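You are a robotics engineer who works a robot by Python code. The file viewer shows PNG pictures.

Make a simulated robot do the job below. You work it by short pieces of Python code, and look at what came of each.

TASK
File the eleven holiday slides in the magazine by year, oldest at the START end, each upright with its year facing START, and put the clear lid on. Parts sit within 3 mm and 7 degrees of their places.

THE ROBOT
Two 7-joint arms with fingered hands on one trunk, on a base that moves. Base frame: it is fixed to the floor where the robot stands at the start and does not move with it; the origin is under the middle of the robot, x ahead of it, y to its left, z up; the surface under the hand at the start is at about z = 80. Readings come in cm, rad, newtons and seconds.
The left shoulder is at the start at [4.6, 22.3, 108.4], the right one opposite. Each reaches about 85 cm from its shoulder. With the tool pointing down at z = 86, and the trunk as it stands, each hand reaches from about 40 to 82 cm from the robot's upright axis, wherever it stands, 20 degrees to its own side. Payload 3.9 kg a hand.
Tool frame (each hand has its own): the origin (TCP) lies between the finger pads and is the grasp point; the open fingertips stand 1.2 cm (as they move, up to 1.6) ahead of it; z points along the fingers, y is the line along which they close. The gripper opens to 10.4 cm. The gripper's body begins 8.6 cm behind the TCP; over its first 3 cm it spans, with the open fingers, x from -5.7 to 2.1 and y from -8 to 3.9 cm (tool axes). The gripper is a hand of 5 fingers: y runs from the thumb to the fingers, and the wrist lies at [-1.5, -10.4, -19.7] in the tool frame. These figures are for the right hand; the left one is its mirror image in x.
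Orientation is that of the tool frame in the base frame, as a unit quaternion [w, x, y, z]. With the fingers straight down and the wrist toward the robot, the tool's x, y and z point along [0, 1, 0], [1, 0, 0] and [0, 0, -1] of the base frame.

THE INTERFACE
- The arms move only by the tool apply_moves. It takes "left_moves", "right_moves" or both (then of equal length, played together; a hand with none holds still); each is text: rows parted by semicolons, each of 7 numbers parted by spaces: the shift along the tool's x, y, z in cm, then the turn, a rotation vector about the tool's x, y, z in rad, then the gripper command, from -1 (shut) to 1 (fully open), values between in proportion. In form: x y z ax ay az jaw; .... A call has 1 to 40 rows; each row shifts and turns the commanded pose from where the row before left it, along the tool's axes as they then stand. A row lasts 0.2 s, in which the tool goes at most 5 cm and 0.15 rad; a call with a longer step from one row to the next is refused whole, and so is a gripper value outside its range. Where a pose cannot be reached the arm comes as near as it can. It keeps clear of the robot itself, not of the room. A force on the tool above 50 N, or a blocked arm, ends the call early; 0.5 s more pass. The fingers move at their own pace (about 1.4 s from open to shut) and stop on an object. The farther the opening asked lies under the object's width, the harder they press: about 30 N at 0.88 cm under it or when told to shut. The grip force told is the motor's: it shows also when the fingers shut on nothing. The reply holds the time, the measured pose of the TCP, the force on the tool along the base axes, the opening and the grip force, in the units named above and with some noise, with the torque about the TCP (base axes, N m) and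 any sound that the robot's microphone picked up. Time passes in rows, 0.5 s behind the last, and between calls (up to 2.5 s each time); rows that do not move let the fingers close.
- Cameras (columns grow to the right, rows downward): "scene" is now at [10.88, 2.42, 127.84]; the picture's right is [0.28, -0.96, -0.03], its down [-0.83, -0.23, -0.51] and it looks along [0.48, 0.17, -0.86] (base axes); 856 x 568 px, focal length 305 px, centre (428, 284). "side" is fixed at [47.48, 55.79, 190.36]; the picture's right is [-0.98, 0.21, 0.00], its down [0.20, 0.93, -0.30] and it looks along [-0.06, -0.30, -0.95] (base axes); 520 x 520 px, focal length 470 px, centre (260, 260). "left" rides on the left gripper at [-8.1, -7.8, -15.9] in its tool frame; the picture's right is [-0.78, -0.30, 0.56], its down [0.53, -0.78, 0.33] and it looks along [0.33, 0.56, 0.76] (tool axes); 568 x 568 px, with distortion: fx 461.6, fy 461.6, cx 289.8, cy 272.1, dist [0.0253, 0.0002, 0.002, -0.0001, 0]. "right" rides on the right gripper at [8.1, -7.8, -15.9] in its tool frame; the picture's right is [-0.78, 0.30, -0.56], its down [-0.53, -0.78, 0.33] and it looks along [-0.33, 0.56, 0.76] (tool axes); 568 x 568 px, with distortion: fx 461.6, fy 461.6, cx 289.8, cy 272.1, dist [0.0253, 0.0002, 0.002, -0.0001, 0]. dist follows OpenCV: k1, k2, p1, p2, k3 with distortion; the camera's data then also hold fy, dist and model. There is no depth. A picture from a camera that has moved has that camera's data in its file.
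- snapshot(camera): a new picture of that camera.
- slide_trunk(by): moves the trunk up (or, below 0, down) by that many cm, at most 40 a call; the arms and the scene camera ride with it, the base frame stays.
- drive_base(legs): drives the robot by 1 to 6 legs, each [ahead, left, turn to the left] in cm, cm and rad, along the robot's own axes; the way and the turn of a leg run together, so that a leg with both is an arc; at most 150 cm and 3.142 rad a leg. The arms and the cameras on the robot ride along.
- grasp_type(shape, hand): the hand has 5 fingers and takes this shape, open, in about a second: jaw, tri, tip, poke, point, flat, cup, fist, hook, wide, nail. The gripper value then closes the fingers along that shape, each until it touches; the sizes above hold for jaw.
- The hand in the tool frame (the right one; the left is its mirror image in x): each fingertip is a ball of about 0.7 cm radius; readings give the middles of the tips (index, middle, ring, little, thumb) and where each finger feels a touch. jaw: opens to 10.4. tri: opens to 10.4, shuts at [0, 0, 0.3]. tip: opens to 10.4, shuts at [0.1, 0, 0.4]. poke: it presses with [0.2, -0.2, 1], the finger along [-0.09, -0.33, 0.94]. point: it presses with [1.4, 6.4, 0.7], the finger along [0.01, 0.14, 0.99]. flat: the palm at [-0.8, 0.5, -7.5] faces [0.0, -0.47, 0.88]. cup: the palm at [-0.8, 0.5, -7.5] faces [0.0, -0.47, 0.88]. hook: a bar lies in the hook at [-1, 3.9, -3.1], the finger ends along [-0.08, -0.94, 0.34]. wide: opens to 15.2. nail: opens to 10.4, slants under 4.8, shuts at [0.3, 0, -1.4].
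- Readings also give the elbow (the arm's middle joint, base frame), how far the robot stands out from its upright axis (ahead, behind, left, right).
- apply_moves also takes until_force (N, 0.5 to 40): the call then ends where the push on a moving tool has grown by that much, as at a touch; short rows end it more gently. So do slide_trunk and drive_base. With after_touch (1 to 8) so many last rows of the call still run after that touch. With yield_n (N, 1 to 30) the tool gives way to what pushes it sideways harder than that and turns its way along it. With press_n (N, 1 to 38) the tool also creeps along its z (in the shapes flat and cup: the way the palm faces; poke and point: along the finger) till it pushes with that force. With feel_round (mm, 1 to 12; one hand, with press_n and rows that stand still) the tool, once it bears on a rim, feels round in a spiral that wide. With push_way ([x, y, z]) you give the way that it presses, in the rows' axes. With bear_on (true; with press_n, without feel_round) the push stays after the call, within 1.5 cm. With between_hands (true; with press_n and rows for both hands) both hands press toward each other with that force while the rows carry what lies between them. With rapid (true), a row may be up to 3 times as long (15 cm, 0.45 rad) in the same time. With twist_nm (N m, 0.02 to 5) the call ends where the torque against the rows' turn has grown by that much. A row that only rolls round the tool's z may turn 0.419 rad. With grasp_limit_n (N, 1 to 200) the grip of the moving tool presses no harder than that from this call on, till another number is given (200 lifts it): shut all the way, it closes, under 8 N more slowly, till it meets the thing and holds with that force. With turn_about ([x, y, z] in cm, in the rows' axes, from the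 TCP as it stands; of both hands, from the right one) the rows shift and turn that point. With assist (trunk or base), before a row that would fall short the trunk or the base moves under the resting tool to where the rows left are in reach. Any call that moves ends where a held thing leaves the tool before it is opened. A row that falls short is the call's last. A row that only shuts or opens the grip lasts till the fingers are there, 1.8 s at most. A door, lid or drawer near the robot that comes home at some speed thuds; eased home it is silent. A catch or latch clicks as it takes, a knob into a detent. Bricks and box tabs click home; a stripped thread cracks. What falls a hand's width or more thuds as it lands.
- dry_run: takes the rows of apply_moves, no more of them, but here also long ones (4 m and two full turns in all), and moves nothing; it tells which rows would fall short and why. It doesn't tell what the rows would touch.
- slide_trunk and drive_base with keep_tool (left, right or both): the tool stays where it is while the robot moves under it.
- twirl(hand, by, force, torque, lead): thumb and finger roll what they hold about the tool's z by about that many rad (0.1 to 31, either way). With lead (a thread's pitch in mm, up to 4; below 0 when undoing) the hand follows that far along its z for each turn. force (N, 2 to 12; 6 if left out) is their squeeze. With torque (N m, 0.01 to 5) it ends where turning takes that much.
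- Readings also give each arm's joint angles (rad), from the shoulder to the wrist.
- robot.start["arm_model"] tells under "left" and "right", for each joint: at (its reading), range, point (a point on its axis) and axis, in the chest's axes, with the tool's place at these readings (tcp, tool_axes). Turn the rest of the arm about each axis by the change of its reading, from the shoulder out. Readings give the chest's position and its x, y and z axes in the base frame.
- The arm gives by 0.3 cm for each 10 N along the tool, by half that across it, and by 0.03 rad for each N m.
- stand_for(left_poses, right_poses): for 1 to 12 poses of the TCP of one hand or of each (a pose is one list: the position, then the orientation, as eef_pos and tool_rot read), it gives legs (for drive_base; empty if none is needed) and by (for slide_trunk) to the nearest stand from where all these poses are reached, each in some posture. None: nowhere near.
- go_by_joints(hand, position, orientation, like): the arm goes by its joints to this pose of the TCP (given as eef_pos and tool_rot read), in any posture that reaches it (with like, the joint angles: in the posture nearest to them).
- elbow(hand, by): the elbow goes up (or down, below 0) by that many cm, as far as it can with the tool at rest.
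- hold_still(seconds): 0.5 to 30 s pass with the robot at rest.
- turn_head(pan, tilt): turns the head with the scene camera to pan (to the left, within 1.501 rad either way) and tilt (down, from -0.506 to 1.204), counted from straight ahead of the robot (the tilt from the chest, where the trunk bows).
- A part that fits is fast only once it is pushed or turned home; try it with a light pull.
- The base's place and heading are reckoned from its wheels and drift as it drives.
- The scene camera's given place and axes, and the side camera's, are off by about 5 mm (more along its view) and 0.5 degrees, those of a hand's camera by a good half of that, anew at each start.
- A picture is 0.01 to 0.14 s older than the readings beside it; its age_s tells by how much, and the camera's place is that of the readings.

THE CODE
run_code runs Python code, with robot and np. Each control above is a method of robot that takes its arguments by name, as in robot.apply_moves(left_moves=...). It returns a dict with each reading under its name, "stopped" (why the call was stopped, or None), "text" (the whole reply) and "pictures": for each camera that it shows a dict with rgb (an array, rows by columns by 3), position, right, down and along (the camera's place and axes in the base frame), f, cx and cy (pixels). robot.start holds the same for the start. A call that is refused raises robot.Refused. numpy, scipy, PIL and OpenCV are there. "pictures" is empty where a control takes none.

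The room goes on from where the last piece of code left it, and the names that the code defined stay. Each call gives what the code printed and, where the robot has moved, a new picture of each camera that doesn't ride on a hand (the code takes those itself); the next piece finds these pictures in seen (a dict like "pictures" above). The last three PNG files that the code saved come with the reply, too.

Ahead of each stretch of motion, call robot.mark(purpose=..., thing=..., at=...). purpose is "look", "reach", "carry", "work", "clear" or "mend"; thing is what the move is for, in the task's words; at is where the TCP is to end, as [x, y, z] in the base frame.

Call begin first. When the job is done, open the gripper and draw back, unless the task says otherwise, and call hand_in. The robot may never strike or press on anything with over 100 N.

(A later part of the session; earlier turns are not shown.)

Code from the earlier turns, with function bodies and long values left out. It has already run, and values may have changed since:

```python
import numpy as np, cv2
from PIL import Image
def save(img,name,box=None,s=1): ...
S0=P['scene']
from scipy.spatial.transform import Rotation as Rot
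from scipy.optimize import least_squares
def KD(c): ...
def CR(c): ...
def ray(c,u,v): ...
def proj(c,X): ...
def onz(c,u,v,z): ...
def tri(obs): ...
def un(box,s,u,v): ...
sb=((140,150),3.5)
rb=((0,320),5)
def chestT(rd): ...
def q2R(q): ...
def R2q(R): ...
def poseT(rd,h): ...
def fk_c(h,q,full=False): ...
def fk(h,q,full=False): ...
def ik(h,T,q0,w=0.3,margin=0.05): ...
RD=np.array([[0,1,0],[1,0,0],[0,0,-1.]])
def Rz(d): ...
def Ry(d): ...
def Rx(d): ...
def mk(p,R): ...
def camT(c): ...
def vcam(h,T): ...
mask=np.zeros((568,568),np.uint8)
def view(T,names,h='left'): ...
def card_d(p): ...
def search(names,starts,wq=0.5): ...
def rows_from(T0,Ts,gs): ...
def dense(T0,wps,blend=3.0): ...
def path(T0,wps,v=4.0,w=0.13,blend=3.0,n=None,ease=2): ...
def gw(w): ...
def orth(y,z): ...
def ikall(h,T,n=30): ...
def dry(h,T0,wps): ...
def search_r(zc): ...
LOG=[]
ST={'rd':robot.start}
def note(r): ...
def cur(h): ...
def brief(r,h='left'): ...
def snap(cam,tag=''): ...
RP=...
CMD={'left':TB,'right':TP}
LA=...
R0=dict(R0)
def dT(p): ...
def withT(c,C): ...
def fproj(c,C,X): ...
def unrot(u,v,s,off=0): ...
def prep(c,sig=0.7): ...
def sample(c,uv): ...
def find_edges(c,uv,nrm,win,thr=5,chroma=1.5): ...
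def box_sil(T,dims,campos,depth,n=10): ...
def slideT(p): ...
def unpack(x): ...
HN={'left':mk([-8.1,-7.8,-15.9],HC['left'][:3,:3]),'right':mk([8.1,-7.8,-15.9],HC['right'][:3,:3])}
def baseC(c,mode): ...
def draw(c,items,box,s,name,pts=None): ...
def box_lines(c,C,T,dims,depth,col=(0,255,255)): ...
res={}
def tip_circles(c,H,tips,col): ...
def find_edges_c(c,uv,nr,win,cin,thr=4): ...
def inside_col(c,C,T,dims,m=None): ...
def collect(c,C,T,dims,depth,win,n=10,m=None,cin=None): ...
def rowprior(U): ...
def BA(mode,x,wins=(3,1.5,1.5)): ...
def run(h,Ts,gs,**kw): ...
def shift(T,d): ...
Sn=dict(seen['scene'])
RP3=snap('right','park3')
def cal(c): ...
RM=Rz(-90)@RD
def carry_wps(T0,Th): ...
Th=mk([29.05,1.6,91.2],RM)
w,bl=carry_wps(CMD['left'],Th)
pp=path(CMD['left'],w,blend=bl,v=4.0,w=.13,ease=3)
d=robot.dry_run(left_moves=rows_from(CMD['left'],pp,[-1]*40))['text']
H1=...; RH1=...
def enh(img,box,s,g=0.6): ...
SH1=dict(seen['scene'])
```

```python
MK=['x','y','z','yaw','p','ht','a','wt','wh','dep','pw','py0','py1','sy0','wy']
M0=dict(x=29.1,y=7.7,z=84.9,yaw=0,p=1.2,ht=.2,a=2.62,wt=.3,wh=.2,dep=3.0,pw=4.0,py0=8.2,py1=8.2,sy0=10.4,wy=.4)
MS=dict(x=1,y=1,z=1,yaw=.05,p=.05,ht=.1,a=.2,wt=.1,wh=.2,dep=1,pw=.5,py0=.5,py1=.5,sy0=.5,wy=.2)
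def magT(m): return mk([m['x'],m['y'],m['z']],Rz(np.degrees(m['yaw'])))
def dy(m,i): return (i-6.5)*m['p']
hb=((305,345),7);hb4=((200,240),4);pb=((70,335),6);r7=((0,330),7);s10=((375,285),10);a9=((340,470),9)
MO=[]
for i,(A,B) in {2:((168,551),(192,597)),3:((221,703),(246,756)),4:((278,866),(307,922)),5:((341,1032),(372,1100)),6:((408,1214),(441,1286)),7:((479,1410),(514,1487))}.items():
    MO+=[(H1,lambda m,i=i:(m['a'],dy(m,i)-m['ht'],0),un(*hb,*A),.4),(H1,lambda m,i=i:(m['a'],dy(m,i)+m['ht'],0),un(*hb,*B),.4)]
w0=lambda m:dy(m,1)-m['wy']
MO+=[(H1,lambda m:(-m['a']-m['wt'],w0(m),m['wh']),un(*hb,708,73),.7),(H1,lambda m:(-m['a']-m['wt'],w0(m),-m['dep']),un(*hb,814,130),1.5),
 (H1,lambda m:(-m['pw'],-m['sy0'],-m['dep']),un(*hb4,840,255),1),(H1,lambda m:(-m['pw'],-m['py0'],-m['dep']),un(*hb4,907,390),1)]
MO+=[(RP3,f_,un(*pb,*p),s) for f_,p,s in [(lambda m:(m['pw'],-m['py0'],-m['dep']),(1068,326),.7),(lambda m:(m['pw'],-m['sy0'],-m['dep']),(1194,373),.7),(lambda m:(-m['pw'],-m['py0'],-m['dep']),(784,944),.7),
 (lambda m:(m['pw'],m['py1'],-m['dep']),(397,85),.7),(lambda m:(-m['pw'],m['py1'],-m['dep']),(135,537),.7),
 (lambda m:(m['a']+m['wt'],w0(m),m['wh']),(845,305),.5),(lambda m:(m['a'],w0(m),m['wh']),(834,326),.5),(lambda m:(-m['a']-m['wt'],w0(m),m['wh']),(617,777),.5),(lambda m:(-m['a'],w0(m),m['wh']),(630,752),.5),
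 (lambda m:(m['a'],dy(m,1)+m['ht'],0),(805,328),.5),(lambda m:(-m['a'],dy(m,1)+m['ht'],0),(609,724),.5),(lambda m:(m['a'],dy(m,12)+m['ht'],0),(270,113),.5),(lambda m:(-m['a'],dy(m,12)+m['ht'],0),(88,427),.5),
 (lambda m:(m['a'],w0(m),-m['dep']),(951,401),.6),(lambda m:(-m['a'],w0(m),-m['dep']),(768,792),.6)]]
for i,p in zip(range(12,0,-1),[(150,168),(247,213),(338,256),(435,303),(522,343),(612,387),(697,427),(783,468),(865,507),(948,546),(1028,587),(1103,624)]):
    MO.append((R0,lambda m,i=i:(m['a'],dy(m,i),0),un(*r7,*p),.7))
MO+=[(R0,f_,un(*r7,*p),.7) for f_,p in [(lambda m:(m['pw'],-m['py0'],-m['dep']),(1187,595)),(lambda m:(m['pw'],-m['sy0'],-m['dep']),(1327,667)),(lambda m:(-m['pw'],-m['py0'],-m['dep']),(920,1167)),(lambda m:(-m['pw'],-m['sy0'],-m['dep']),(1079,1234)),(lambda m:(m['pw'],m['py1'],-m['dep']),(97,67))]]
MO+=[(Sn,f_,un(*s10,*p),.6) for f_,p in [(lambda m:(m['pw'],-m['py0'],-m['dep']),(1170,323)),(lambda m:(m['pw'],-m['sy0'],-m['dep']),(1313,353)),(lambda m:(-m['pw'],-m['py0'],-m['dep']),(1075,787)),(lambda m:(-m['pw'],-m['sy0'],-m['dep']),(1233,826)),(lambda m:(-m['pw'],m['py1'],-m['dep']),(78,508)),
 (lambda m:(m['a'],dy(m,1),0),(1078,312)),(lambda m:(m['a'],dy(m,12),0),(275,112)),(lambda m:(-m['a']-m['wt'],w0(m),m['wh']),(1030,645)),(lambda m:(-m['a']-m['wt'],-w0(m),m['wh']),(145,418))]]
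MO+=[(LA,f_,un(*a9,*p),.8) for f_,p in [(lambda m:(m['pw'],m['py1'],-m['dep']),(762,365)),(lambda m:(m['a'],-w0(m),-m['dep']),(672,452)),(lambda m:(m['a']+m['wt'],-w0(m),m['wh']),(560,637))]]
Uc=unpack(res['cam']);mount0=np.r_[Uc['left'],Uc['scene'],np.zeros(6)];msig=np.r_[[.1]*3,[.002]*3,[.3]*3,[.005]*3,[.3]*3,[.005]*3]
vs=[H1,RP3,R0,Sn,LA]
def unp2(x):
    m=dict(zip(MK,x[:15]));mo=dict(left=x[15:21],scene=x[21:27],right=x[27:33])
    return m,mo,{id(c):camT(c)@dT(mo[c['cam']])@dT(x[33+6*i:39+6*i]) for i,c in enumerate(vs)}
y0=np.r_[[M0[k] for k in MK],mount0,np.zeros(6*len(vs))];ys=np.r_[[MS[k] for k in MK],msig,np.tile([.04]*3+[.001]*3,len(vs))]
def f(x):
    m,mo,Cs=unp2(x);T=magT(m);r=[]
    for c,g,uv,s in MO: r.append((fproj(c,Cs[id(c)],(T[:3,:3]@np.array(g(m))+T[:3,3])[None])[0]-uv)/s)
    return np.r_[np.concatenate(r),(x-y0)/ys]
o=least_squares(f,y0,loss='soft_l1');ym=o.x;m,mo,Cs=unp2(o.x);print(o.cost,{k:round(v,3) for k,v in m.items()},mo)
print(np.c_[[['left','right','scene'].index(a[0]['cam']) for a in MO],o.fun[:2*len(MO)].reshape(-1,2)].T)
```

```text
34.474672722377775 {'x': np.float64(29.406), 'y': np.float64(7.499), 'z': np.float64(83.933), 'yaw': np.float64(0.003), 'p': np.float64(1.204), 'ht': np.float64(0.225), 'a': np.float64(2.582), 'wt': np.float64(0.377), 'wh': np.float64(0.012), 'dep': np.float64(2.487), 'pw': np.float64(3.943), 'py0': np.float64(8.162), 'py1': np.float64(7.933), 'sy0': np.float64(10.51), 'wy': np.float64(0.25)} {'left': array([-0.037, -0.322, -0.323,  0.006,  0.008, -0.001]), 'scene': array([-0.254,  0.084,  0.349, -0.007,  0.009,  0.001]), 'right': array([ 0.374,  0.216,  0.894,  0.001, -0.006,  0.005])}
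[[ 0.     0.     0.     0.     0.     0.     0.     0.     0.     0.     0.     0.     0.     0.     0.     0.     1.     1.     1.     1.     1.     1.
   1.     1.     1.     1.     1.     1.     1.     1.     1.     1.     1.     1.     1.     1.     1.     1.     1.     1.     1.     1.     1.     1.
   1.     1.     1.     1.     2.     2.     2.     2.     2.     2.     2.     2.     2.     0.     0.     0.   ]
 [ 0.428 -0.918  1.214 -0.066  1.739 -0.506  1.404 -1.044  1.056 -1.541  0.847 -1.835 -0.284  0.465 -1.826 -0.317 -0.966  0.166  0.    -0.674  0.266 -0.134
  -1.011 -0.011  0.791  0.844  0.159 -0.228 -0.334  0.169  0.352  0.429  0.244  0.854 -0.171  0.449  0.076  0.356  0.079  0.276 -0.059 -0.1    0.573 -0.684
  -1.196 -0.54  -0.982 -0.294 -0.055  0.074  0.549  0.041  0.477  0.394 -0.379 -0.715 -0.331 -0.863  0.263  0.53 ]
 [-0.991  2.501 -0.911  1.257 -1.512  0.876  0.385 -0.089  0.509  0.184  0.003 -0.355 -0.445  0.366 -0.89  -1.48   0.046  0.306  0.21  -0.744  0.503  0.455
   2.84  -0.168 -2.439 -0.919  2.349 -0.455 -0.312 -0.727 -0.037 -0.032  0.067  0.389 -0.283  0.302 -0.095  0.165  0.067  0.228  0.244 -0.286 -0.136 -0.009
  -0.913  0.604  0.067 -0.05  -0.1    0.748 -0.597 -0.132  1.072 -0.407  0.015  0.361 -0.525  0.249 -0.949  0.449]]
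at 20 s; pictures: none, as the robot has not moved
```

```python
FEAT={'w':np.array([1,1,1])/3.,'y':np.array([.5,.5,-1]),'ng':np.array([.5,-1,.5]),'d':-np.array([1,1,1])/3.}
def find_feat(c,uv,nr,win,feat,thr=3):
    s=np.arange(-win-1,win+1.01,.25)
    pr=sample(c,uv[:,None,:]+s[None,:,None]*nr[:,None,:]);D=(pr*feat[:,None,:]).sum(-1)
    G=D[:,:-4]-D[:,4:];s=s[2:-2]
    Gw=G*np.exp(-.5*(s/(win*1.2))**2)[None]
    pk=np.zeros_like(G,bool);pk[:,1:-1]=(G[:,1:-1]>=G[:,2:])&(G[:,1:-1]>G[:,:-2])
    j=np.argmax(np.where(pk,Gw,-1e9),1);i=np.arange(len(uv));ok=pk[i,j]&(G[i,j]>thr)
    off=np.zeros(len(uv))
    for k in i[ok]:
        a=j[k];lo=max(0,a-4);hi=min(len(s),a+5);w=np.maximum(0,G[k,lo:hi]-.6*G[k,a]);off[k]=(w*s[lo:hi]).sum()/w.sum()
    return off,ok
def mag_segs(m,kind):
    """list of (A,B,outward,feat,n)"""
    a,ht,wt,wh,dep,pw=m['a'],m['ht'],m['wt'],m['wh'],m['dep'],m['pw'];S=[];y0_=dy(m,1)-m['wy']
    if kind=='L':
        for i in range(1,13):
            y=dy(m,i)
            S+=[((-a+.7,y-ht,0),(a-.4,y-ht,0),(0,-1,0),'w',5),((-a+.7,y+ht,0),(a-.4,y+ht,0),(0,1,0),'w',5),((a,y-.08,0),(a,y+.08,0),(1,0,0),'w',2),((-a,y-.08-wh*.1,wh),(-a,y+.08-wh*.1,wh),(-1,0,0),'w',2)]
        S+=[((a+wt,y0_+.5,wh),(a+wt,-y0_-.5,wh),(1,0,0),'ng',12),((-a-wt,y0_+.5,wh),(-a-wt,-y0_-.5,wh),(-1,0,0),'w',12)]
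        S+=[((-pw+.5,-m['sy0'],-dep),(pw-.5,-m['sy0'],-dep),(0,-1,0),'y',10),((-pw+.5,-m['py0'],-dep),(pw-.5,-m['py0'],-dep),(0,1,0),'y',10)]
    if kind=='R':
        for i in range(1,13):
            y=dy(m,i);S+=[((-a+.5,y+ht,0),(a-.5,y+ht,0),(0,1,0),'w',4),((a,y-.05,0),(a,y+.05,0),(1,0,0),'w',1),((-a,y-.05,0),(-a,y+.05,0),(-1,0,0),'w',1)]
        S+=[((a,y0_,-.8),(a,y0_,-dep+.3),(1,0,0),'w',6),((-a,y0_,-.8),(-a,y0_,-dep+.3),(-1,0,0),'w',6),((-a+.4,y0_,-dep),(a-.4,y0_,-dep),(0,-1,0),'w',8)]
        S+=[((-pw+.4,-m['py0'],-dep),(pw-.4,-m['py0'],-dep),(0,1,0),'y',12),((pw,-m['py0']-.3,-dep),(pw,-m['sy0']+.3,-dep),(1,0,0),'y',5),((-pw,-m['py0']-.3,-dep),(-pw,-m['py0']-1.2,-dep),(-1,0,0),'y',3),((-1,-m['sy0'],-dep),(pw-.4,-m['sy0'],-dep),(0,-1,0),'w',8)]
        S+=[((pw,-m['py0']+.4,-dep),(pw,m['py1']-.4,-dep),(1,0,0),'ng',12),((-pw,-m['py0']+.4,-dep),(-pw,m['py1']-.4,-dep),(-1,0,0),'ng',12)]
    if kind=='R0':
        for i in range(1,13):
            y=dy(m,i);S+=[((a,y-.05,0),(a,y+.05,0),(1,0,0),'w',1),((-a,y-.05,wh),(-a,y+.05,wh),(-1,0,0),'w',1)]
        S+=[((-pw+.4,-m['py0'],-dep),(pw-.4,-m['py0'],-dep),(0,1,0),'y',8),((pw,-m['py0']-.3,-dep),(pw,-m['sy0']+.3,-dep),(1,0,0),'y',4),((-pw+.4,-m['sy0'],-dep),(pw-.4,-m['sy0'],-dep),(0,-1,0),'y',8),((pw,-m['py0']+.4,-dep),(pw,m['py1']-.4,-dep),(1,0,0),'ng',10)]
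    return S
def mag_pts(m,kind):
    P_=[];Tg=[];O=[];F=[]
    for A,B,o,ft,n in mag_segs(m,kind):
        A=np.array(A,float);B=np.array(B,float)
        for t in (np.linspace(0,1,n) if n>1 else [.5]): P_.append(A+(B-A)*t);Tg.append((B-A)/np.linalg.norm(B-A));O.append(o);F.append(FEAT[ft])
    return np.array(P_),np.array(Tg),np.array(O,float),np.array(F)
def ap(T,X): return X@T[:3,:3].T+T[:3,3]
def okmask(c,uv,mk_):
    h,w=c['rgb'].shape[:2];ok=(uv[:,0]>4)&(uv[:,0]<w-5)&(uv[:,1]>4)&(uv[:,1]<h-5)
    if mk_ is not None: ok&=mk_[np.clip(uv[:,1].astype(int),0,h-1),np.clip(uv[:,0].astype(int),0,w-1)]==0
    return ok
def mag_collect(c,C,m,kind,win,mk_=None):
    P_,Tg,O,F=mag_pts(m,kind);T=magT(m);uv=fproj(c,C,ap(T,P_));d=fproj(c,C,ap(T,P_+.01*Tg))-uv;d/=np.linalg.norm(d,axis=1)[:,None]
    nr=np.c_[-d[:,1],d[:,0]];nr*=np.sign(((fproj(c,C,ap(T,P_+.01*O))-uv)*nr).sum(1))[:,None]
    off,ok=find_feat(c,uv,nr,win,F);ok&=okmask(c,uv,mk_)
    return np.where(ok)[0],(uv+off[:,None]*nr)[ok],nr[ok]
def hull_mask(c,C,Xs,grow=3,base=None):
    M=np.zeros(c['rgb'].shape[:2],np.uint8)
    for X in Xs: cv2.fillConvexPoly(M,cv2.convexHull(np.round(fproj(c,C,X)).astype(np.int32)),1)
    if grow: M=cv2.dilate(M,np.ones((2*grow+1,2*grow+1),np.uint8))
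    return M if base is None else M|base
def boxpts(T,dims): return ap(T,np.array([[a*dims[0],b*dims[1],cz*dims[2]] for a in (-.5,.5) for b in (-.5,.5) for cz in (0,-1)]))
mask_shut=np.zeros((568,568),np.uint8)
cv2.fillPoly(mask_shut,[np.array([(0,290),(110,195),(190,195),(268,255),(315,310),(331,343),(300,362),(318,368),(328,392),(316,418),(275,440),(240,467),(135,455),(100,568),(0,568)])],1)
mask_rhand=np.fliplr(mask).copy();mask_rhand=cv2.dilate(mask_rhand,np.ones((9,9),np.uint8))
mask_rhand=np.zeros((568,568),np.uint8);cv2.fillPoly(mask_rhand,[np.array([(200,568),(200,505),(228,484),(236,460),(255,455),(310,410),(310,340),(568,180),(568,568)])],1)
def finger_pts(Tt):
    out=[]
    for x in (-.9,.9):
        P_=np.array([[x+a,y,z] for a in (-1.05,1.05) for y,z in ((-.1,1.1),(1.5,1.3),(3.6,-1.5),(6,-6),(-.1,-.5),(2,-7))]);out.append(ap(Tt,P_))
    out.append(ap(Tt,np.array([[x,y,z] for x in (1.8,5) for y,z in ((-1,-5),(4,-3),(6,-8),(0,-9))])))
    return out
# slide local frame in the tool frame when nominal: local x = tool y, local y = tool x, local z = -tool z
def held(Tt,p): return Tt@mk([0,0,0],RD)@dT(p)
def toolT(c): return camT(c)@np.linalg.inv(HN['left'])
Tt=toolT(H1);hp0=np.array([-.1,0,.25,0,0,0.1])
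DIM=np.array([.3,4.95,4.95])
vs=[H1,RP3,R0,Sn,LA,RH1]
y0=np.r_[[M0[k] for k in MK],mount0,np.zeros(6*len(vs)),hp0,4.95,4.95];msig[14]=.6;msig[2]=.2
ys=np.r_[[MS[k] for k in MK],msig,np.tile([.04]*3+[.001]*3,len(vs)),[.08,.2,.2,.05,.1,.1],.05,.05]
SO=[(H1,(-.5,-.5,0),un(*hb4,548,433)),(H1,(.5,-.5,0),un(*hb4,548,409)),(H1,(-.5,-.5,-1),un(*hb4,761,551)),(H1,(.5,-.5,-1),un(*hb4,755,533)),
    (RH1,(.5,.5,0),un((40,290),5,454,319)),(RH1,(.5,.5,-1),un((40,290),5,698,437)),(RH1,(.5,-.5,-1),un((40,290),5,507,759)),(RH1,(.5,-.5,0),un((40,290),5,231,671))]
x=y0.copy();x[:len(ym)]=ym
def f0(x):
    m,mo,Cs=unp2(x);T=magT(m);r=[]
    for c,g,uv,s in MO: r.append((fproj(c,Cs[id(c)],ap(T,np.array([g(m)])))[0]-uv)/s/2)
    Ts=held(Tt,x[-8:-2]);dm=np.array([.3,x[-2],x[-1]])
    for c,lp,uv in SO: r.append((fproj(c,Cs[id(c)],ap(Ts,np.array([lp])*dm))[0]-uv)/.8)
    return np.r_[np.concatenate(r),(x-y0)/ys]
x=least_squares(f0,x,loss='soft_l1').x;print(x[-8:])
rob=lambda r:np.sign(r)*np.sqrt(2*(np.sqrt(1+r*r)-1))
for win in (2.5,1.5,1.5):
    m,mo,Cs=unp2(x);Ts=held(Tt,x[-8:-2]);dm=np.array([.3,x[-2],x[-1]])
    mR=hull_mask(RH1,Cs[id(RH1)],finger_pts(Tt),2,mask_rhand)
    EM=[(H1,'L',*mag_collect(H1,Cs[id(H1)],m,'L',win,hull_mask(H1,Cs[id(H1)],[boxpts(Ts,dm)],4,mask_shut))),(RP3,'R',*mag_collect(RP3,Cs[id(RP3)],m,'R',win,mask_rhand)),
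        (RH1,'R',*mag_collect(RH1,Cs[id(RH1)],m,'R',win,hull_mask(RH1,Cs[id(RH1)],[boxpts(Ts,dm)],3,mR))),(R0,'R0',*mag_collect(R0,Cs[id(R0)],m,'R0',win))]
    ES=[(H1,*collect(H1,Cs[id(H1)],Ts,dm,6*0+dm[2],win,14,mask_shut)),(RH1,*collect(RH1,Cs[id(RH1)],Ts,dm,dm[2],win,14,mR))]
    def f(x):
        m,mo,Cs=unp2(x);T=magT(m);r=[];Ts=held(Tt,x[-8:-2]);dm=np.array([.3,x[-2],x[-1]]);PP={k:ap(T,mag_pts(m,k)[0]) for k in ('L','R','R0')}
        for c,k,ix,uv,nr in EM: r.append(((fproj(c,Cs[id(c)],PP[k][ix])-uv)*nr).sum(1))
        for c,lp,uv,nr in ES: r.append(((fproj(c,Cs[id(c)],ap(Ts,lp*dm))-uv)*nr).sum(1))
        f.r=r
        return np.r_[rob(np.concatenate(r)/.4)*.7,rob(f0(x)[:-len(x)]),(x-y0)/ys]
    o=least_squares(f,x);x=o.x
m,mo,Cs=unp2(x);Ts=held(Tt,x[-8:-2]);dm=np.array([.3,x[-2],x[-1]]);XM=x.copy()
print(o.cost,[(len(a),round(float(np.median(np.abs(a))),2)) for a in f.r]);print({k:round(float(v),3) for k,v in m.items()},mo,x[-8:]);print(x[33:-8].reshape(-1,6))
rel=np.linalg.inv(magT(m))@Ts;print(rel,'bottom',ap(rel,np.array([[0,0,-dm[2]]])),'slot',dy(m,1.5))
def mag_lines(c,C,m,kind): return [(fproj(c,C,ap(magT(m),np.array([A,B],float))),(255,0,0)) for A,B,*_ in mag_segs(m,kind)]
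draw(H1,mag_lines(H1,Cs[id(H1)],m,'L')+box_lines(H1,Cs[id(H1)],Ts,dm,9*0+dm[2]),(270,290,500,520),6,'a.png',np.vstack([EM[0][3],ES[0][2]]))
draw(RH1,mag_lines(RH1,Cs[id(RH1)],m,'R')+box_lines(RH1,Cs[id(RH1)],Ts,dm,dm[2]),(70,335,290,510),6,'b.png',np.vstack([EM[2][3],ES[1][2]]));
```

```text
[-0.064  0.129  0.254  0.004  0.079 -0.092  4.934  4.964]
76.36734971483126 [(118, 0.14), (142, 0.13), (86, 0.1), (52, 0.08), (23, 0.4), (33, 0.17)]
{'x': 29.399, 'y': 7.555, 'z': 83.938, 'yaw': 0.0, 'p': 1.212, 'ht': 0.227, 'a': 2.588, 'wt': 0.387, 'wh': 0.058, 'dep': 2.581, 'pw': 4.002, 'py0': 8.184, 'py1': 7.988, 'sy0': 10.604, 'wy': 0.167} {'left': array([-0.035, -0.343, -0.543,  0.008,  0.007, -0.002]), 'scene': array([-0.285,  0.091,  0.273, -0.007,  0.009,  0.003]), 'right': array([ 0.208,  0.014,  0.531,  0.   , -0.002,  0.004])} [-0.074  0.05   0.4    0.012  0.067 -0.1    4.877  4.917]
[[ 0.008  0.013 -0.019 -0.    -0.    -0.001]
 [ 0.053  0.01  -0.018 -0.     0.001 -0.001]
 [-0.003  0.01   0.02  -0.     0.     0.001]
 [ 0.001  0.001 -0.002 -0.     0.    -0.   ]
 [-0.002 -0.009  0.005  0.    -0.    -0.   ]
 [-0.046 -0.019  0.     0.    -0.001  0.   ]]
[[-0.098  0.995 -0.017 -0.008]
 [-0.993 -0.099 -0.066 -6.18 ]
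 [-0.067  0.01   0.998  7.475]
 [ 0.     0.     0.     1.   ]] bottom [[ 0.075 -5.858  2.569]] slot -6.062053770738277
at 20 s; pictures: a.png, b.png
```

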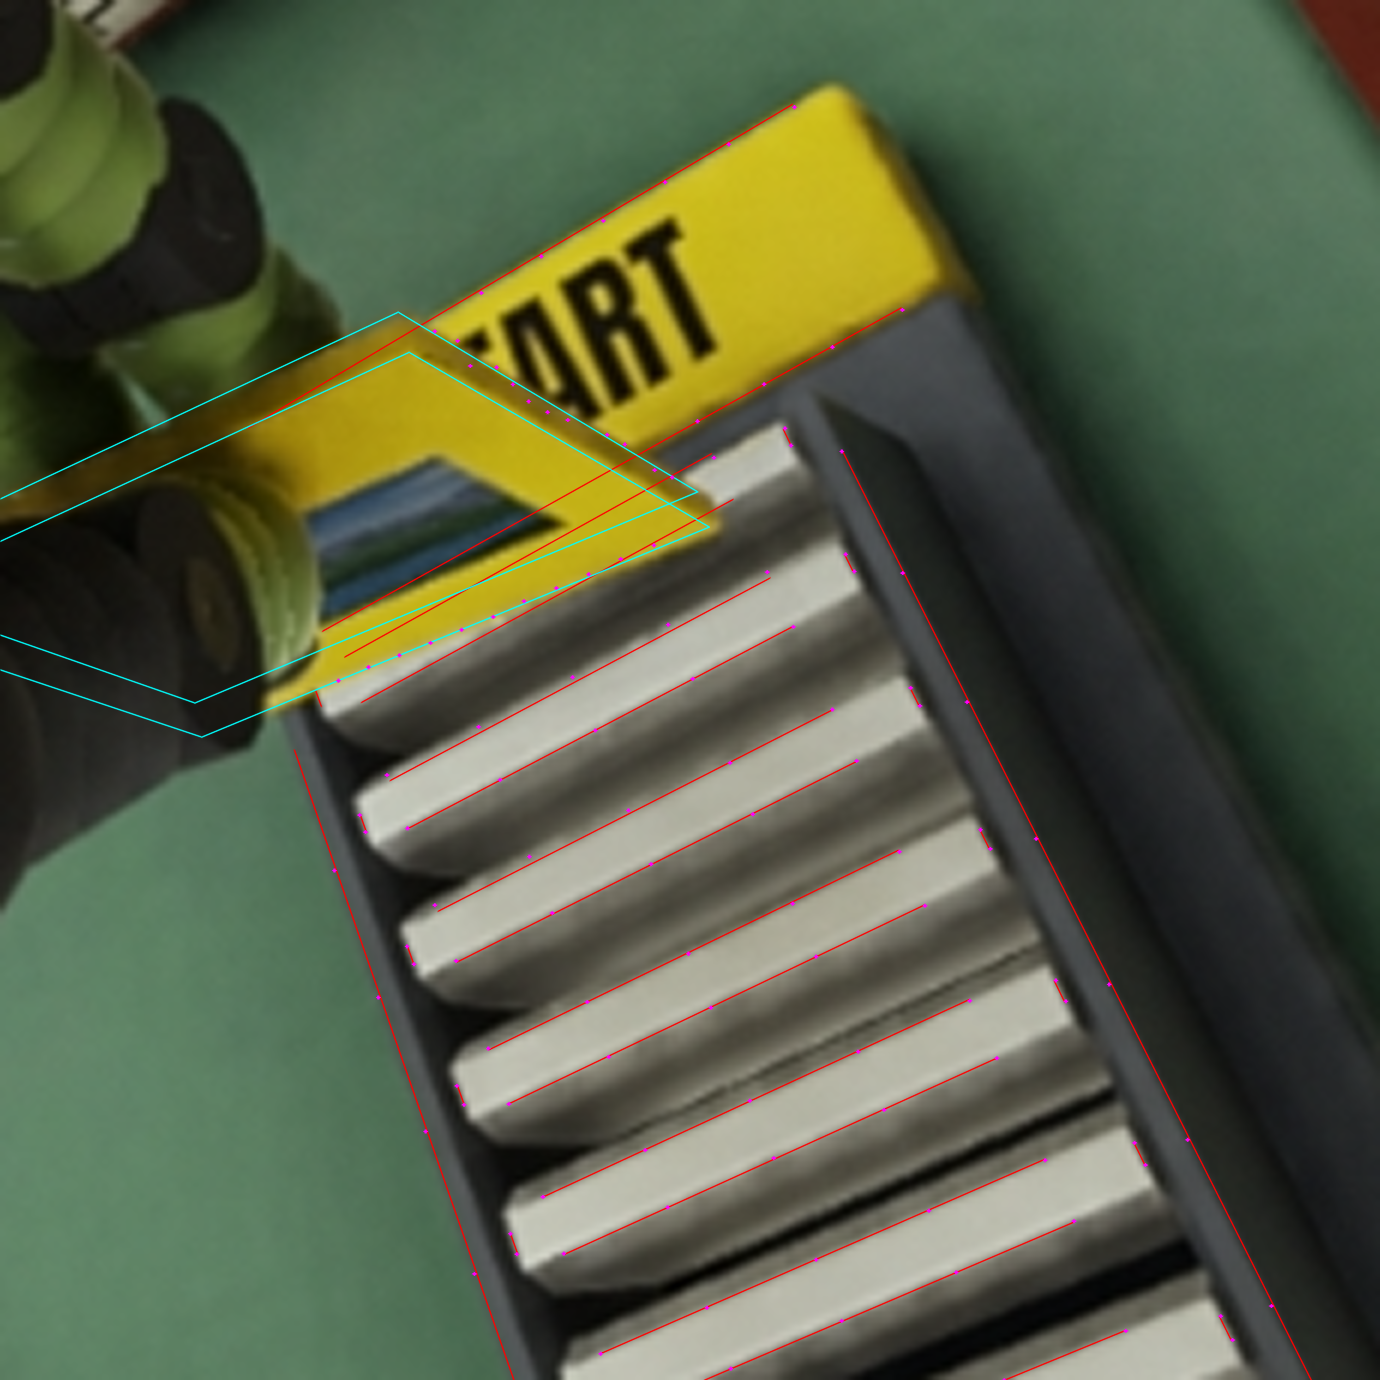

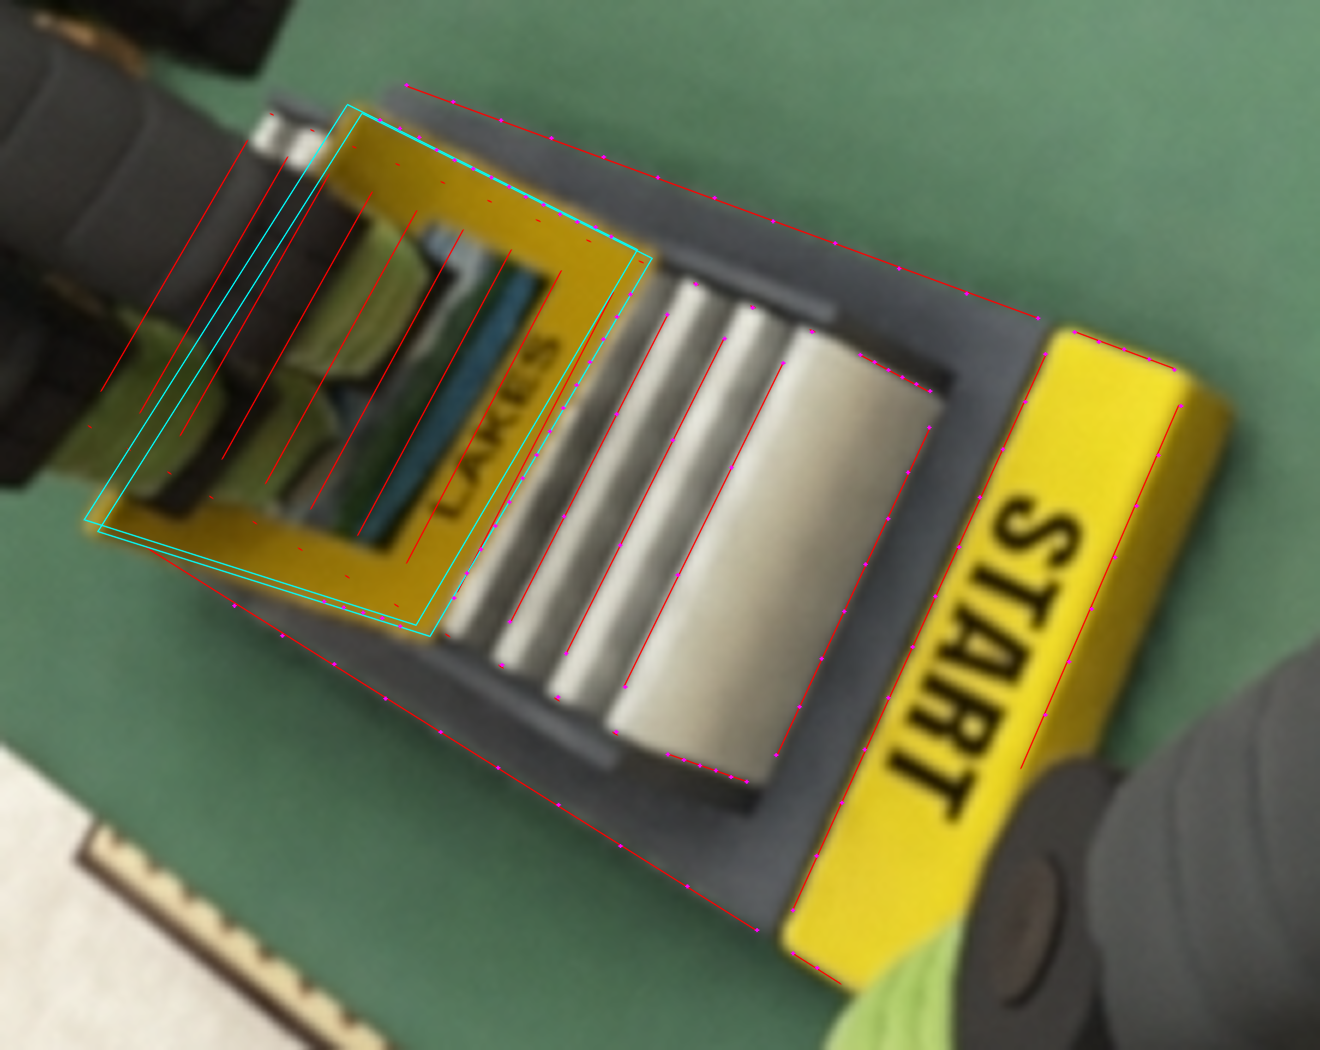

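```python
def find_adapt(c,uv,nr,win,cin,thr=2.5):
    off=np.zeros(len(uv));ok=np.ones(len(uv),bool)
    for it,w in enumerate((win,1.2)):
        p=uv+off[:,None]*nr
        so=np.array([1.5,2,2.5,3])+(w-1.2)*.7
        out=sample(c,p[:,None,:]+so[None,:,None]*nr[:,None,:]).mean(1)
        ins=sample(c,p[:,None,:]-np.array([1.2,1.6,2.0])[None,:,None]*nr[:,None,:]).mean(1)
        if it==0: ins=np.tile(cin,(len(uv),1))
        d=ins-out;mu=d.mean(1,keepdims=True);F=(d-mu)+.12*mu
        nF=np.linalg.norm(F,axis=1,keepdims=True)+1e-9;F=F/nF
        o2,k2=find_feat(c,p,nr,w,F,thr);off=off+o2;ok&=k2
    # the inside must have about the slide's hue
    a=ins/np.linalg.norm(ins,axis=1,keepdims=True);ok&=(a@(cin/np.linalg.norm(cin)))>np.cos(np.radians(16))
    return off,ok
def collect2(c,C,T,dims,depth,win,n=14,m=None,cin=None):
    lp,tg=box_sil(T,dims,C[:3,3],depth,n)
    X=ap(T,lp*dims);uv=fproj(c,C,X);d=fproj(c,C,X+.01*tg@T[:3,:3].T)-uv
    d/=np.linalg.norm(d,axis=1)[:,None];nr=np.c_[-d[:,1],d[:,0]]
    ctr=fproj(c,C,ap(T,np.array([[0,0,-2.5]])))[0];nr*=np.sign(((uv-ctr)*nr).sum(1))[:,None]
    if cin is None: cin=inside_col(c,C,T,dims,m)
    off,ok=find_adapt(c,uv,nr,win,cin);ok&=okmask(c,uv,m)
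    return lp[ok],(uv+off[:,None]*nr)[ok],nr[ok]
mask_shut=np.zeros((568,568),np.uint8)
cv2.fillPoly(mask_shut,[np.array([(0,290),(110,195),(190,195),(255,260),(262,372),(290,368),(312,366),(327,380),(326,398),(316,418),(275,440),(240,467),(135,455),(100,568),(0,568)])],1)
mask_shutM=mask_shut.copy();cv2.fillPoly(mask_shutM,[np.array([(190,195),(268,255),(315,310),(331,343),(262,380)])],1)
x=XM.copy()
for win in (2.,1.5,1.5):
    m,mo,Cs=unp2(x);Ts=held(Tt,x[-8:-2]);dm=np.array([.3,x[-2],x[-1]])
    ES=[(H1,*collect2(H1,Cs[id(H1)],Ts,dm,dm[2],win,14,mask_shut)),(RH1,*collect2(RH1,Cs[id(RH1)],Ts,dm,dm[2],win,14,mR))]
    o=least_squares(f,x);x=o.x
m,mo,Cs=unp2(x);Ts=held(Tt,x[-8:-2]);dm=np.array([.3,x[-2],x[-1]]);XM=x.copy()
print(o.cost,[(len(a),round(float(np.median(np.abs(a))),2)) for a in f.r]);print({k:round(float(v),3) for k,v in m.items()},mo,x[-8:])
rel=np.linalg.inv(magT(m))@Ts;print(rel,'bottom',ap(rel,np.array([[0,0,-dm[2]]])),'slot',dy(m,1.5))
a=draw(H1,box_lines(H1,Cs[id(H1)],Ts,dm,dm[2]),(250,320,410,430),6,None,ES[0][2]);b=draw(RH1,box_lines(RH1,Cs[id(RH1)],Ts,dm,dm[2]),(60,340,220,450),6,None,ES[1][2]);Image.fromarray(np.vstack([a,b])).save('a.png')
```

```text
63.16991135967262 [(118, 0.15), (142, 0.12), (86, 0.1), (52, 0.08), (26, 0.11), (33, 0.1)]
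{'x': 29.401, 'y': 7.551, 'z': 83.962, 'yaw': 0.001, 'p': 1.208, 'ht': 0.226, 'a': 2.578, 'wt': 0.387, 'wh': 0.054, 'dep': 2.57, 'pw': 3.985, 'py0': 8.153, 'py1': 7.968, 'sy0': 10.564, 'wy': 0.165} {'left': array([-0.031, -0.324, -0.482,  0.007,  0.007, -0.002]), 'scene': array([-0.283,  0.089,  0.331, -0.007,  0.009,  0.003]), 'right': array([ 0.163,  0.051,  0.676,  0.   , -0.002,  0.004])} [-0.094  0.054  0.39   0.01   0.068 -0.112  4.956  4.915]
[[-0.11   0.994 -0.015 -0.006]
 [-0.992 -0.111 -0.067 -6.156]
 [-0.068  0.007  0.998  7.441]
 [ 0.     0.     0.     1.   ]] bottom [[ 0.066 -5.827  2.538]] slot -6.040603134227912
at 20 s; pictures: a.png
```

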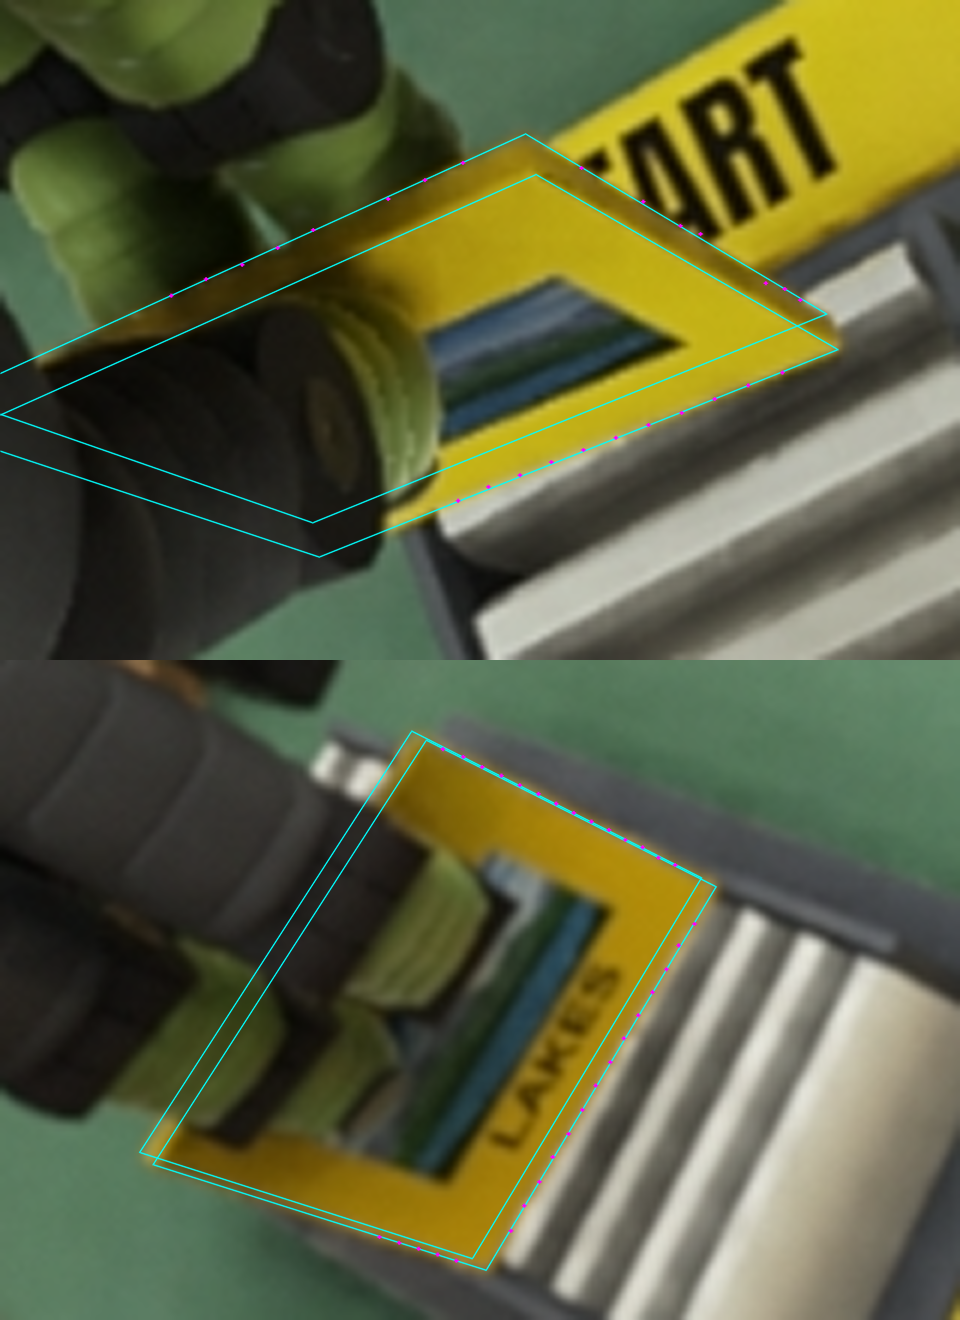

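```python
MAG=dict(m);MOUNT={k:v.copy() for k,v in mo.items()};DIM=np.array([.3,4.95,4.95]);HP_=x[-8:-2].copy()
FILLED=[]
def slotT(k,hb):  # slide frame (top centre) in the magazine frame, bottom hb above the divider tops
    return mk([0,dy(MAG,k+.5),hb+DIM[2]],Rz(-90))
def measure(k,hp_init,tag,show=True,pics=None,hs=(.08,.25,.25,.05,.05,.05)):
    cl,cr=pics if pics else (snap('left',tag),snap('right',tag))
    Tt=toolT(cl);B=[camT(cl)@dT(MOUNT['left']),camT(cr)@dT(MOUNT['right'])];TM=magT(MAG)
    # x: left-side world shift (moves camera and held slide), right camera correction, in-hand pose
    x0_=np.r_[np.zeros(12),hp_init];s_=np.r_[[.1]*3,[.002]*3,[.1]*3,[.002]*3,hs];x=x0_.copy()
    def st(x):
        Cl=B[0]@dT(x[:6]);return Cl,B[1]@dT(x[6:12]),held(Cl@np.linalg.inv(B[0])@Tt,x[12:])
    fl=[boxpts(TM@slotT(j,-MAG['dep']),DIM+[.25,.15,0]) for j in FILLED]
    fl=[np.c_[b[:,:2],np.maximum(b[:,2],MAG['z'])] for b in fl]
    PL=ap(TM,mag_pts(MAG,'L')[0]);PR=ap(TM,mag_pts(MAG,'R')[0])
    for win,ws in ((3,5),(1.5,3),(1.5,1.5),(1.5,1.5)):
        Cl,Cr,Ts=st(x)
        mR=hull_mask(cr,Cr,finger_pts(Tt),2,mask_rhand);mRs=hull_mask(cr,Cr,fl,2,mR)
        EM=[(cl,0,PL,*mag_collect(cl,Cl,MAG,'L',win,hull_mask(cl,Cl,[boxpts(Ts,DIM)]+fl,4,mask_shutM))),(cr,1,PR,*mag_collect(cr,Cr,MAG,'R',win,hull_mask(cr,Cr,[boxpts(Ts,DIM)],3,mRs)))]
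        ES=[(cl,0,*collect2(cl,Cl,Ts,DIM,DIM[2],ws,16,mask_shut)),(cr,1,*collect2(cr,Cr,Ts,DIM,DIM[2],ws*.7,16,mRs))]
        def f(x):
            S=st(x);r=[((fproj(c,S[i],Pp[ix])-uv)*nr).sum(1) for c,i,Pp,ix,uv,nr in EM]+[((fproj(c,S[i],ap(S[2],lp*DIM))-uv)*nr).sum(1) for c,i,lp,uv,nr in ES]
            f.r=r;return np.r_[rob(np.concatenate(r)/.4)*.7,(x-x0_)/s_]
        o=least_squares(f,x);x=o.x
    f(x);Cl,Cr,Ts=st(x);rel=np.linalg.inv(TM)@Ts
    bot=ap(rel,np.array([[0,0,-DIM[2]]]))[0]-[0,dy(MAG,k+.5),0];rv=np.degrees(Rot.from_matrix(rel[:3,:3]@Rz(90)).as_rotvec())
    cov=np.linalg.inv(o.jac.T@o.jac)
    print(tag,'fit',[(len(a),round(float(np.median(np.abs(a))),2)) for a in f.r if len(a)],'in hand',x[12:],'+-',np.sqrt(np.diag(cov))[12:],'\n   cam shifts',x[:3],x[6:9],'\n   bottom vs slot',bot,'rot deg',rv)
    if show:
        a=draw(cl,box_lines(cl,Cl,Ts,DIM,DIM[2]),(250,300,450,470),4,None,np.vstack([EM[0][4],ES[0][3]]))
        u=fproj(cr,Cr,ap(Ts,np.array([[0,0,-4.]])))[0].astype(int);u0=int(np.clip(u[0]-75,0,400));v0=int(np.clip(u[1]-65,0,430))
        b=draw(cr,box_lines(cr,Cr,Ts,DIM,DIM[2]),(u0,v0,u0+160,v0+136),5,None,np.vstack([EM[1][4],ES[1][3]]));Image.fromarray(np.hstack([a,b])).save('m.png')
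    return dict(Ts=Ts,hp=x[12:].copy(),bot=bot,rv=rv,cl=cl,cr=cr,Cl=Cl,Cr=Cr)
def target(M,k,hb):
    D=magT(MAG)@slotT(k,hb)@np.linalg.inv(M['Ts'])
    # same turn and shift for the commanded pose as the true tool needs
    Tt=M['Ts']@np.linalg.inv(held(np.eye(4),M['hp']));N=D@Tt
    return mk(CMD['left'][:3,3]+N[:3,3]-Tt[:3,3],D[:3,:3]@CMD['left'][:3,:3])
M=measure(1,HP_,'h1',pics=(H1,RH1),show=False)
T1=target(M,1,0.55);print(T1)
pp=path(CMD['left'],[T1],v=1.5,w=.08,ease=1)
r=run('left',pp,-1);brief(r)
M=measure(1,M['hp'],'h1b')
```

```text
h1 fit [(118, 0.13), (85, 0.1), (30, 0.15), (38, 0.11)] in hand [-0.095  0.037  0.428  0.014  0.063 -0.114] +- [0.015 0.022 0.025 0.006 0.003 0.006] 
   cam shifts [-0.006  0.037 -0.02 ] [-0.075 -0.017  0.016] 
   bottom vs slot [0.063 0.216 2.541] rot deg [ 3.527 -0.774 -6.41 ]
[[ 0.994  0.112 -0.01  29.077]
 [ 0.111 -0.992 -0.062  1.655]
 [-0.017  0.061 -0.998 89.226]
 [ 0.     0.     0.     1.   ]]
t 21.5 stopped: None | left [29.38  1.55 89.27] [ 0.031  0.998  0.059 -0.006] F [0.0, -0.1, 1.1] w 0.0 g 7.6 q [-0.857  2.539  0.908  2.36   1.6   -0.332  0.211]
h1b fit [(105, 0.18), (73, 0.12), (35, 0.15), (41, 0.13)] in hand [-0.073  0.039  0.376  0.008  0.072 -0.113] +- [0.015 0.019 0.026 0.005 0.003 0.005] 
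   cam shifts [ 0.096 -0.019  0.147] [-0.067 -0.013  0.045] 
   bottom vs slot [0.048 0.256 0.575] rot deg [0.528 0.343 0.223]
at 22 s; pictures: scene, side, m.png
```

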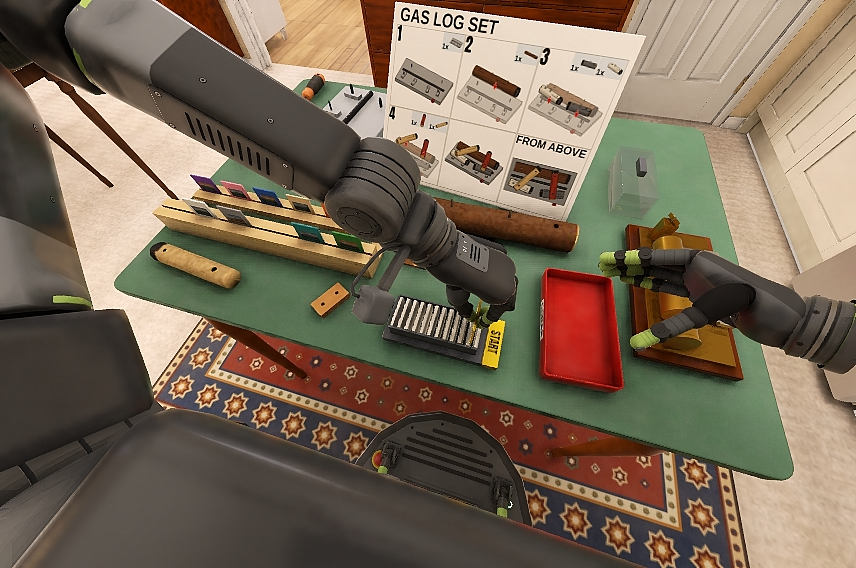

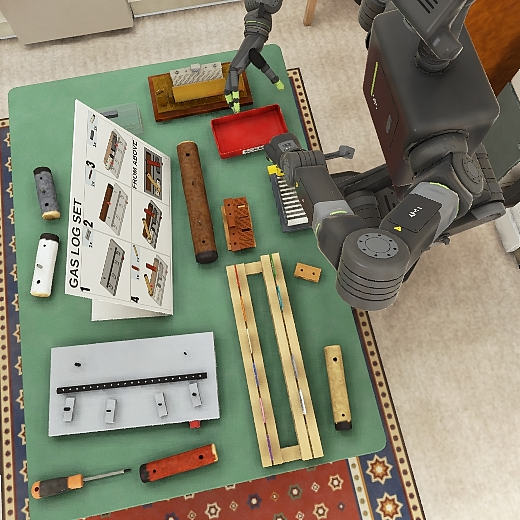

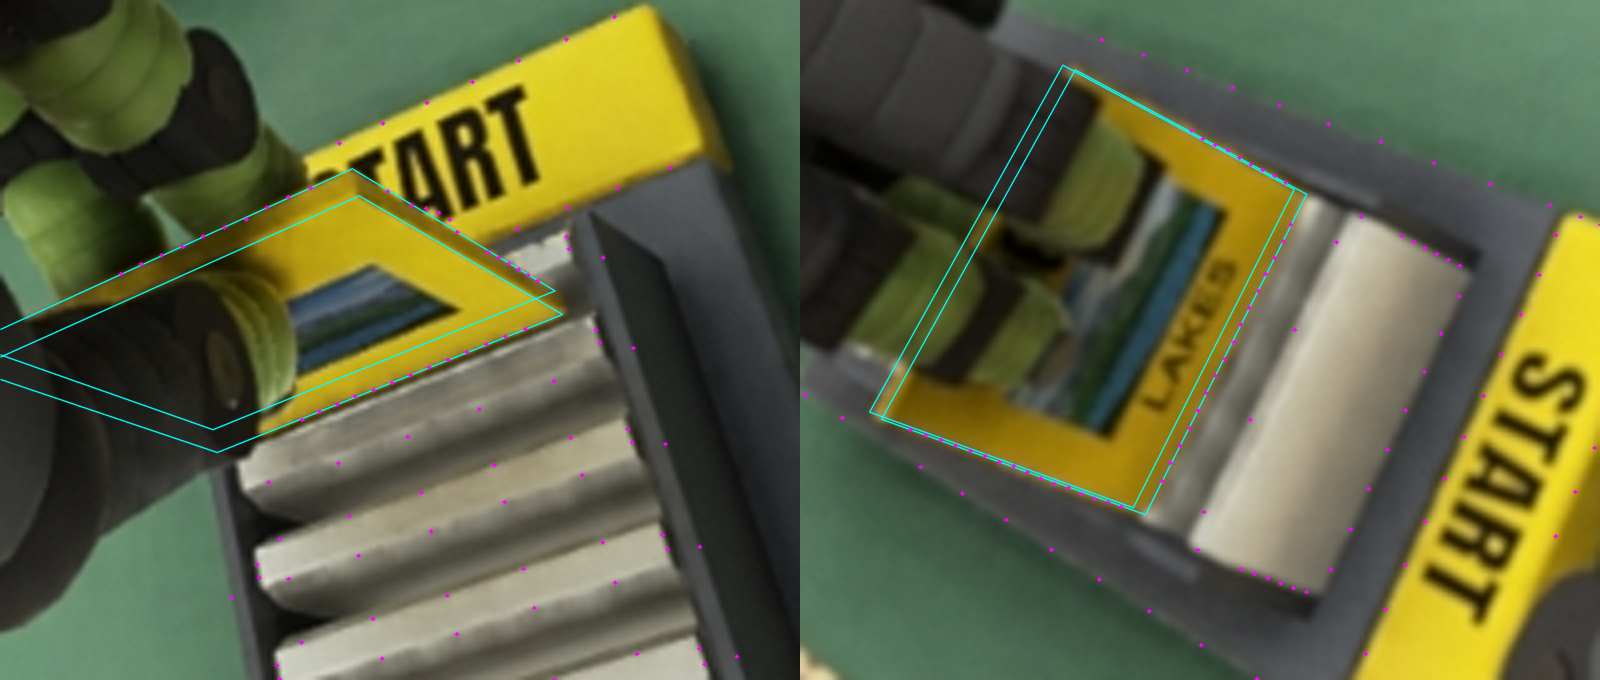

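```python
print(M['cr']['position'],ST['rd']['chest position'],[l_['chest position'] for l_ in LOG[-3:]])
M=measure(1,M['hp'],'h1c',show=False)
T1=target(M,1,0.2);print(T1[:3,3]-CMD['left'][:3,3])
r=run('left',path(CMD['left'],[T1],n=2,ease=0),-1,until_force=3);brief(r);print(cur('left')[:3,3]-CMD['left'][:3,3],r['chest position'])
M=measure(1,M['hp'],'h1d')
```

```text
[ 29.9  -26.32 110.18] [-0.58, -0.16, 109.12] [[-0.67, 0.14, 108.95], [-0.48, -0.11, 109.14], [-0.58, -0.16, 109.12]]
h1c fit [(104, 0.18), (73, 0.11), (35, 0.17), (41, 0.17)] in hand [-0.071  0.024  0.375  0.012  0.073 -0.113] +- [0.015 0.021 0.026 0.005 0.003 0.006] 
   cam shifts [ 0.09  -0.017  0.149] [-0.071 -0.002  0.043] 
   bottom vs slot [0.051 0.257 0.572] rot deg [0.583 0.172 0.182]
[-0.065 -0.21  -0.371]
t 22.3 stopped: None | left [29.2   1.34 88.79] [ 0.034  0.998  0.054 -0.003] F [0.2, 0.2, 0.3] w 0.0 g 7.6 q [-0.908  2.52   0.946  2.361  1.541 -0.363  0.239]
[ 0.188 -0.105 -0.066] [-0.56, -0.15, 109.13]
h1d fit [(97, 0.16), (67, 0.13), (32, 0.13), (39, 0.11)] in hand [-0.083  0.024  0.411  0.007  0.072 -0.116] +- [0.015 0.02  0.026 0.005 0.003 0.005] 
   cam shifts [ 0.063 -0.046 -0.081] [-0.066 -0.019  0.032] 
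   bottom vs slot [-0.072  0.065  0.208] rot deg [ 0.036  0.054 -0.466]
at 22 s; pictures: scene, side, m.png
```

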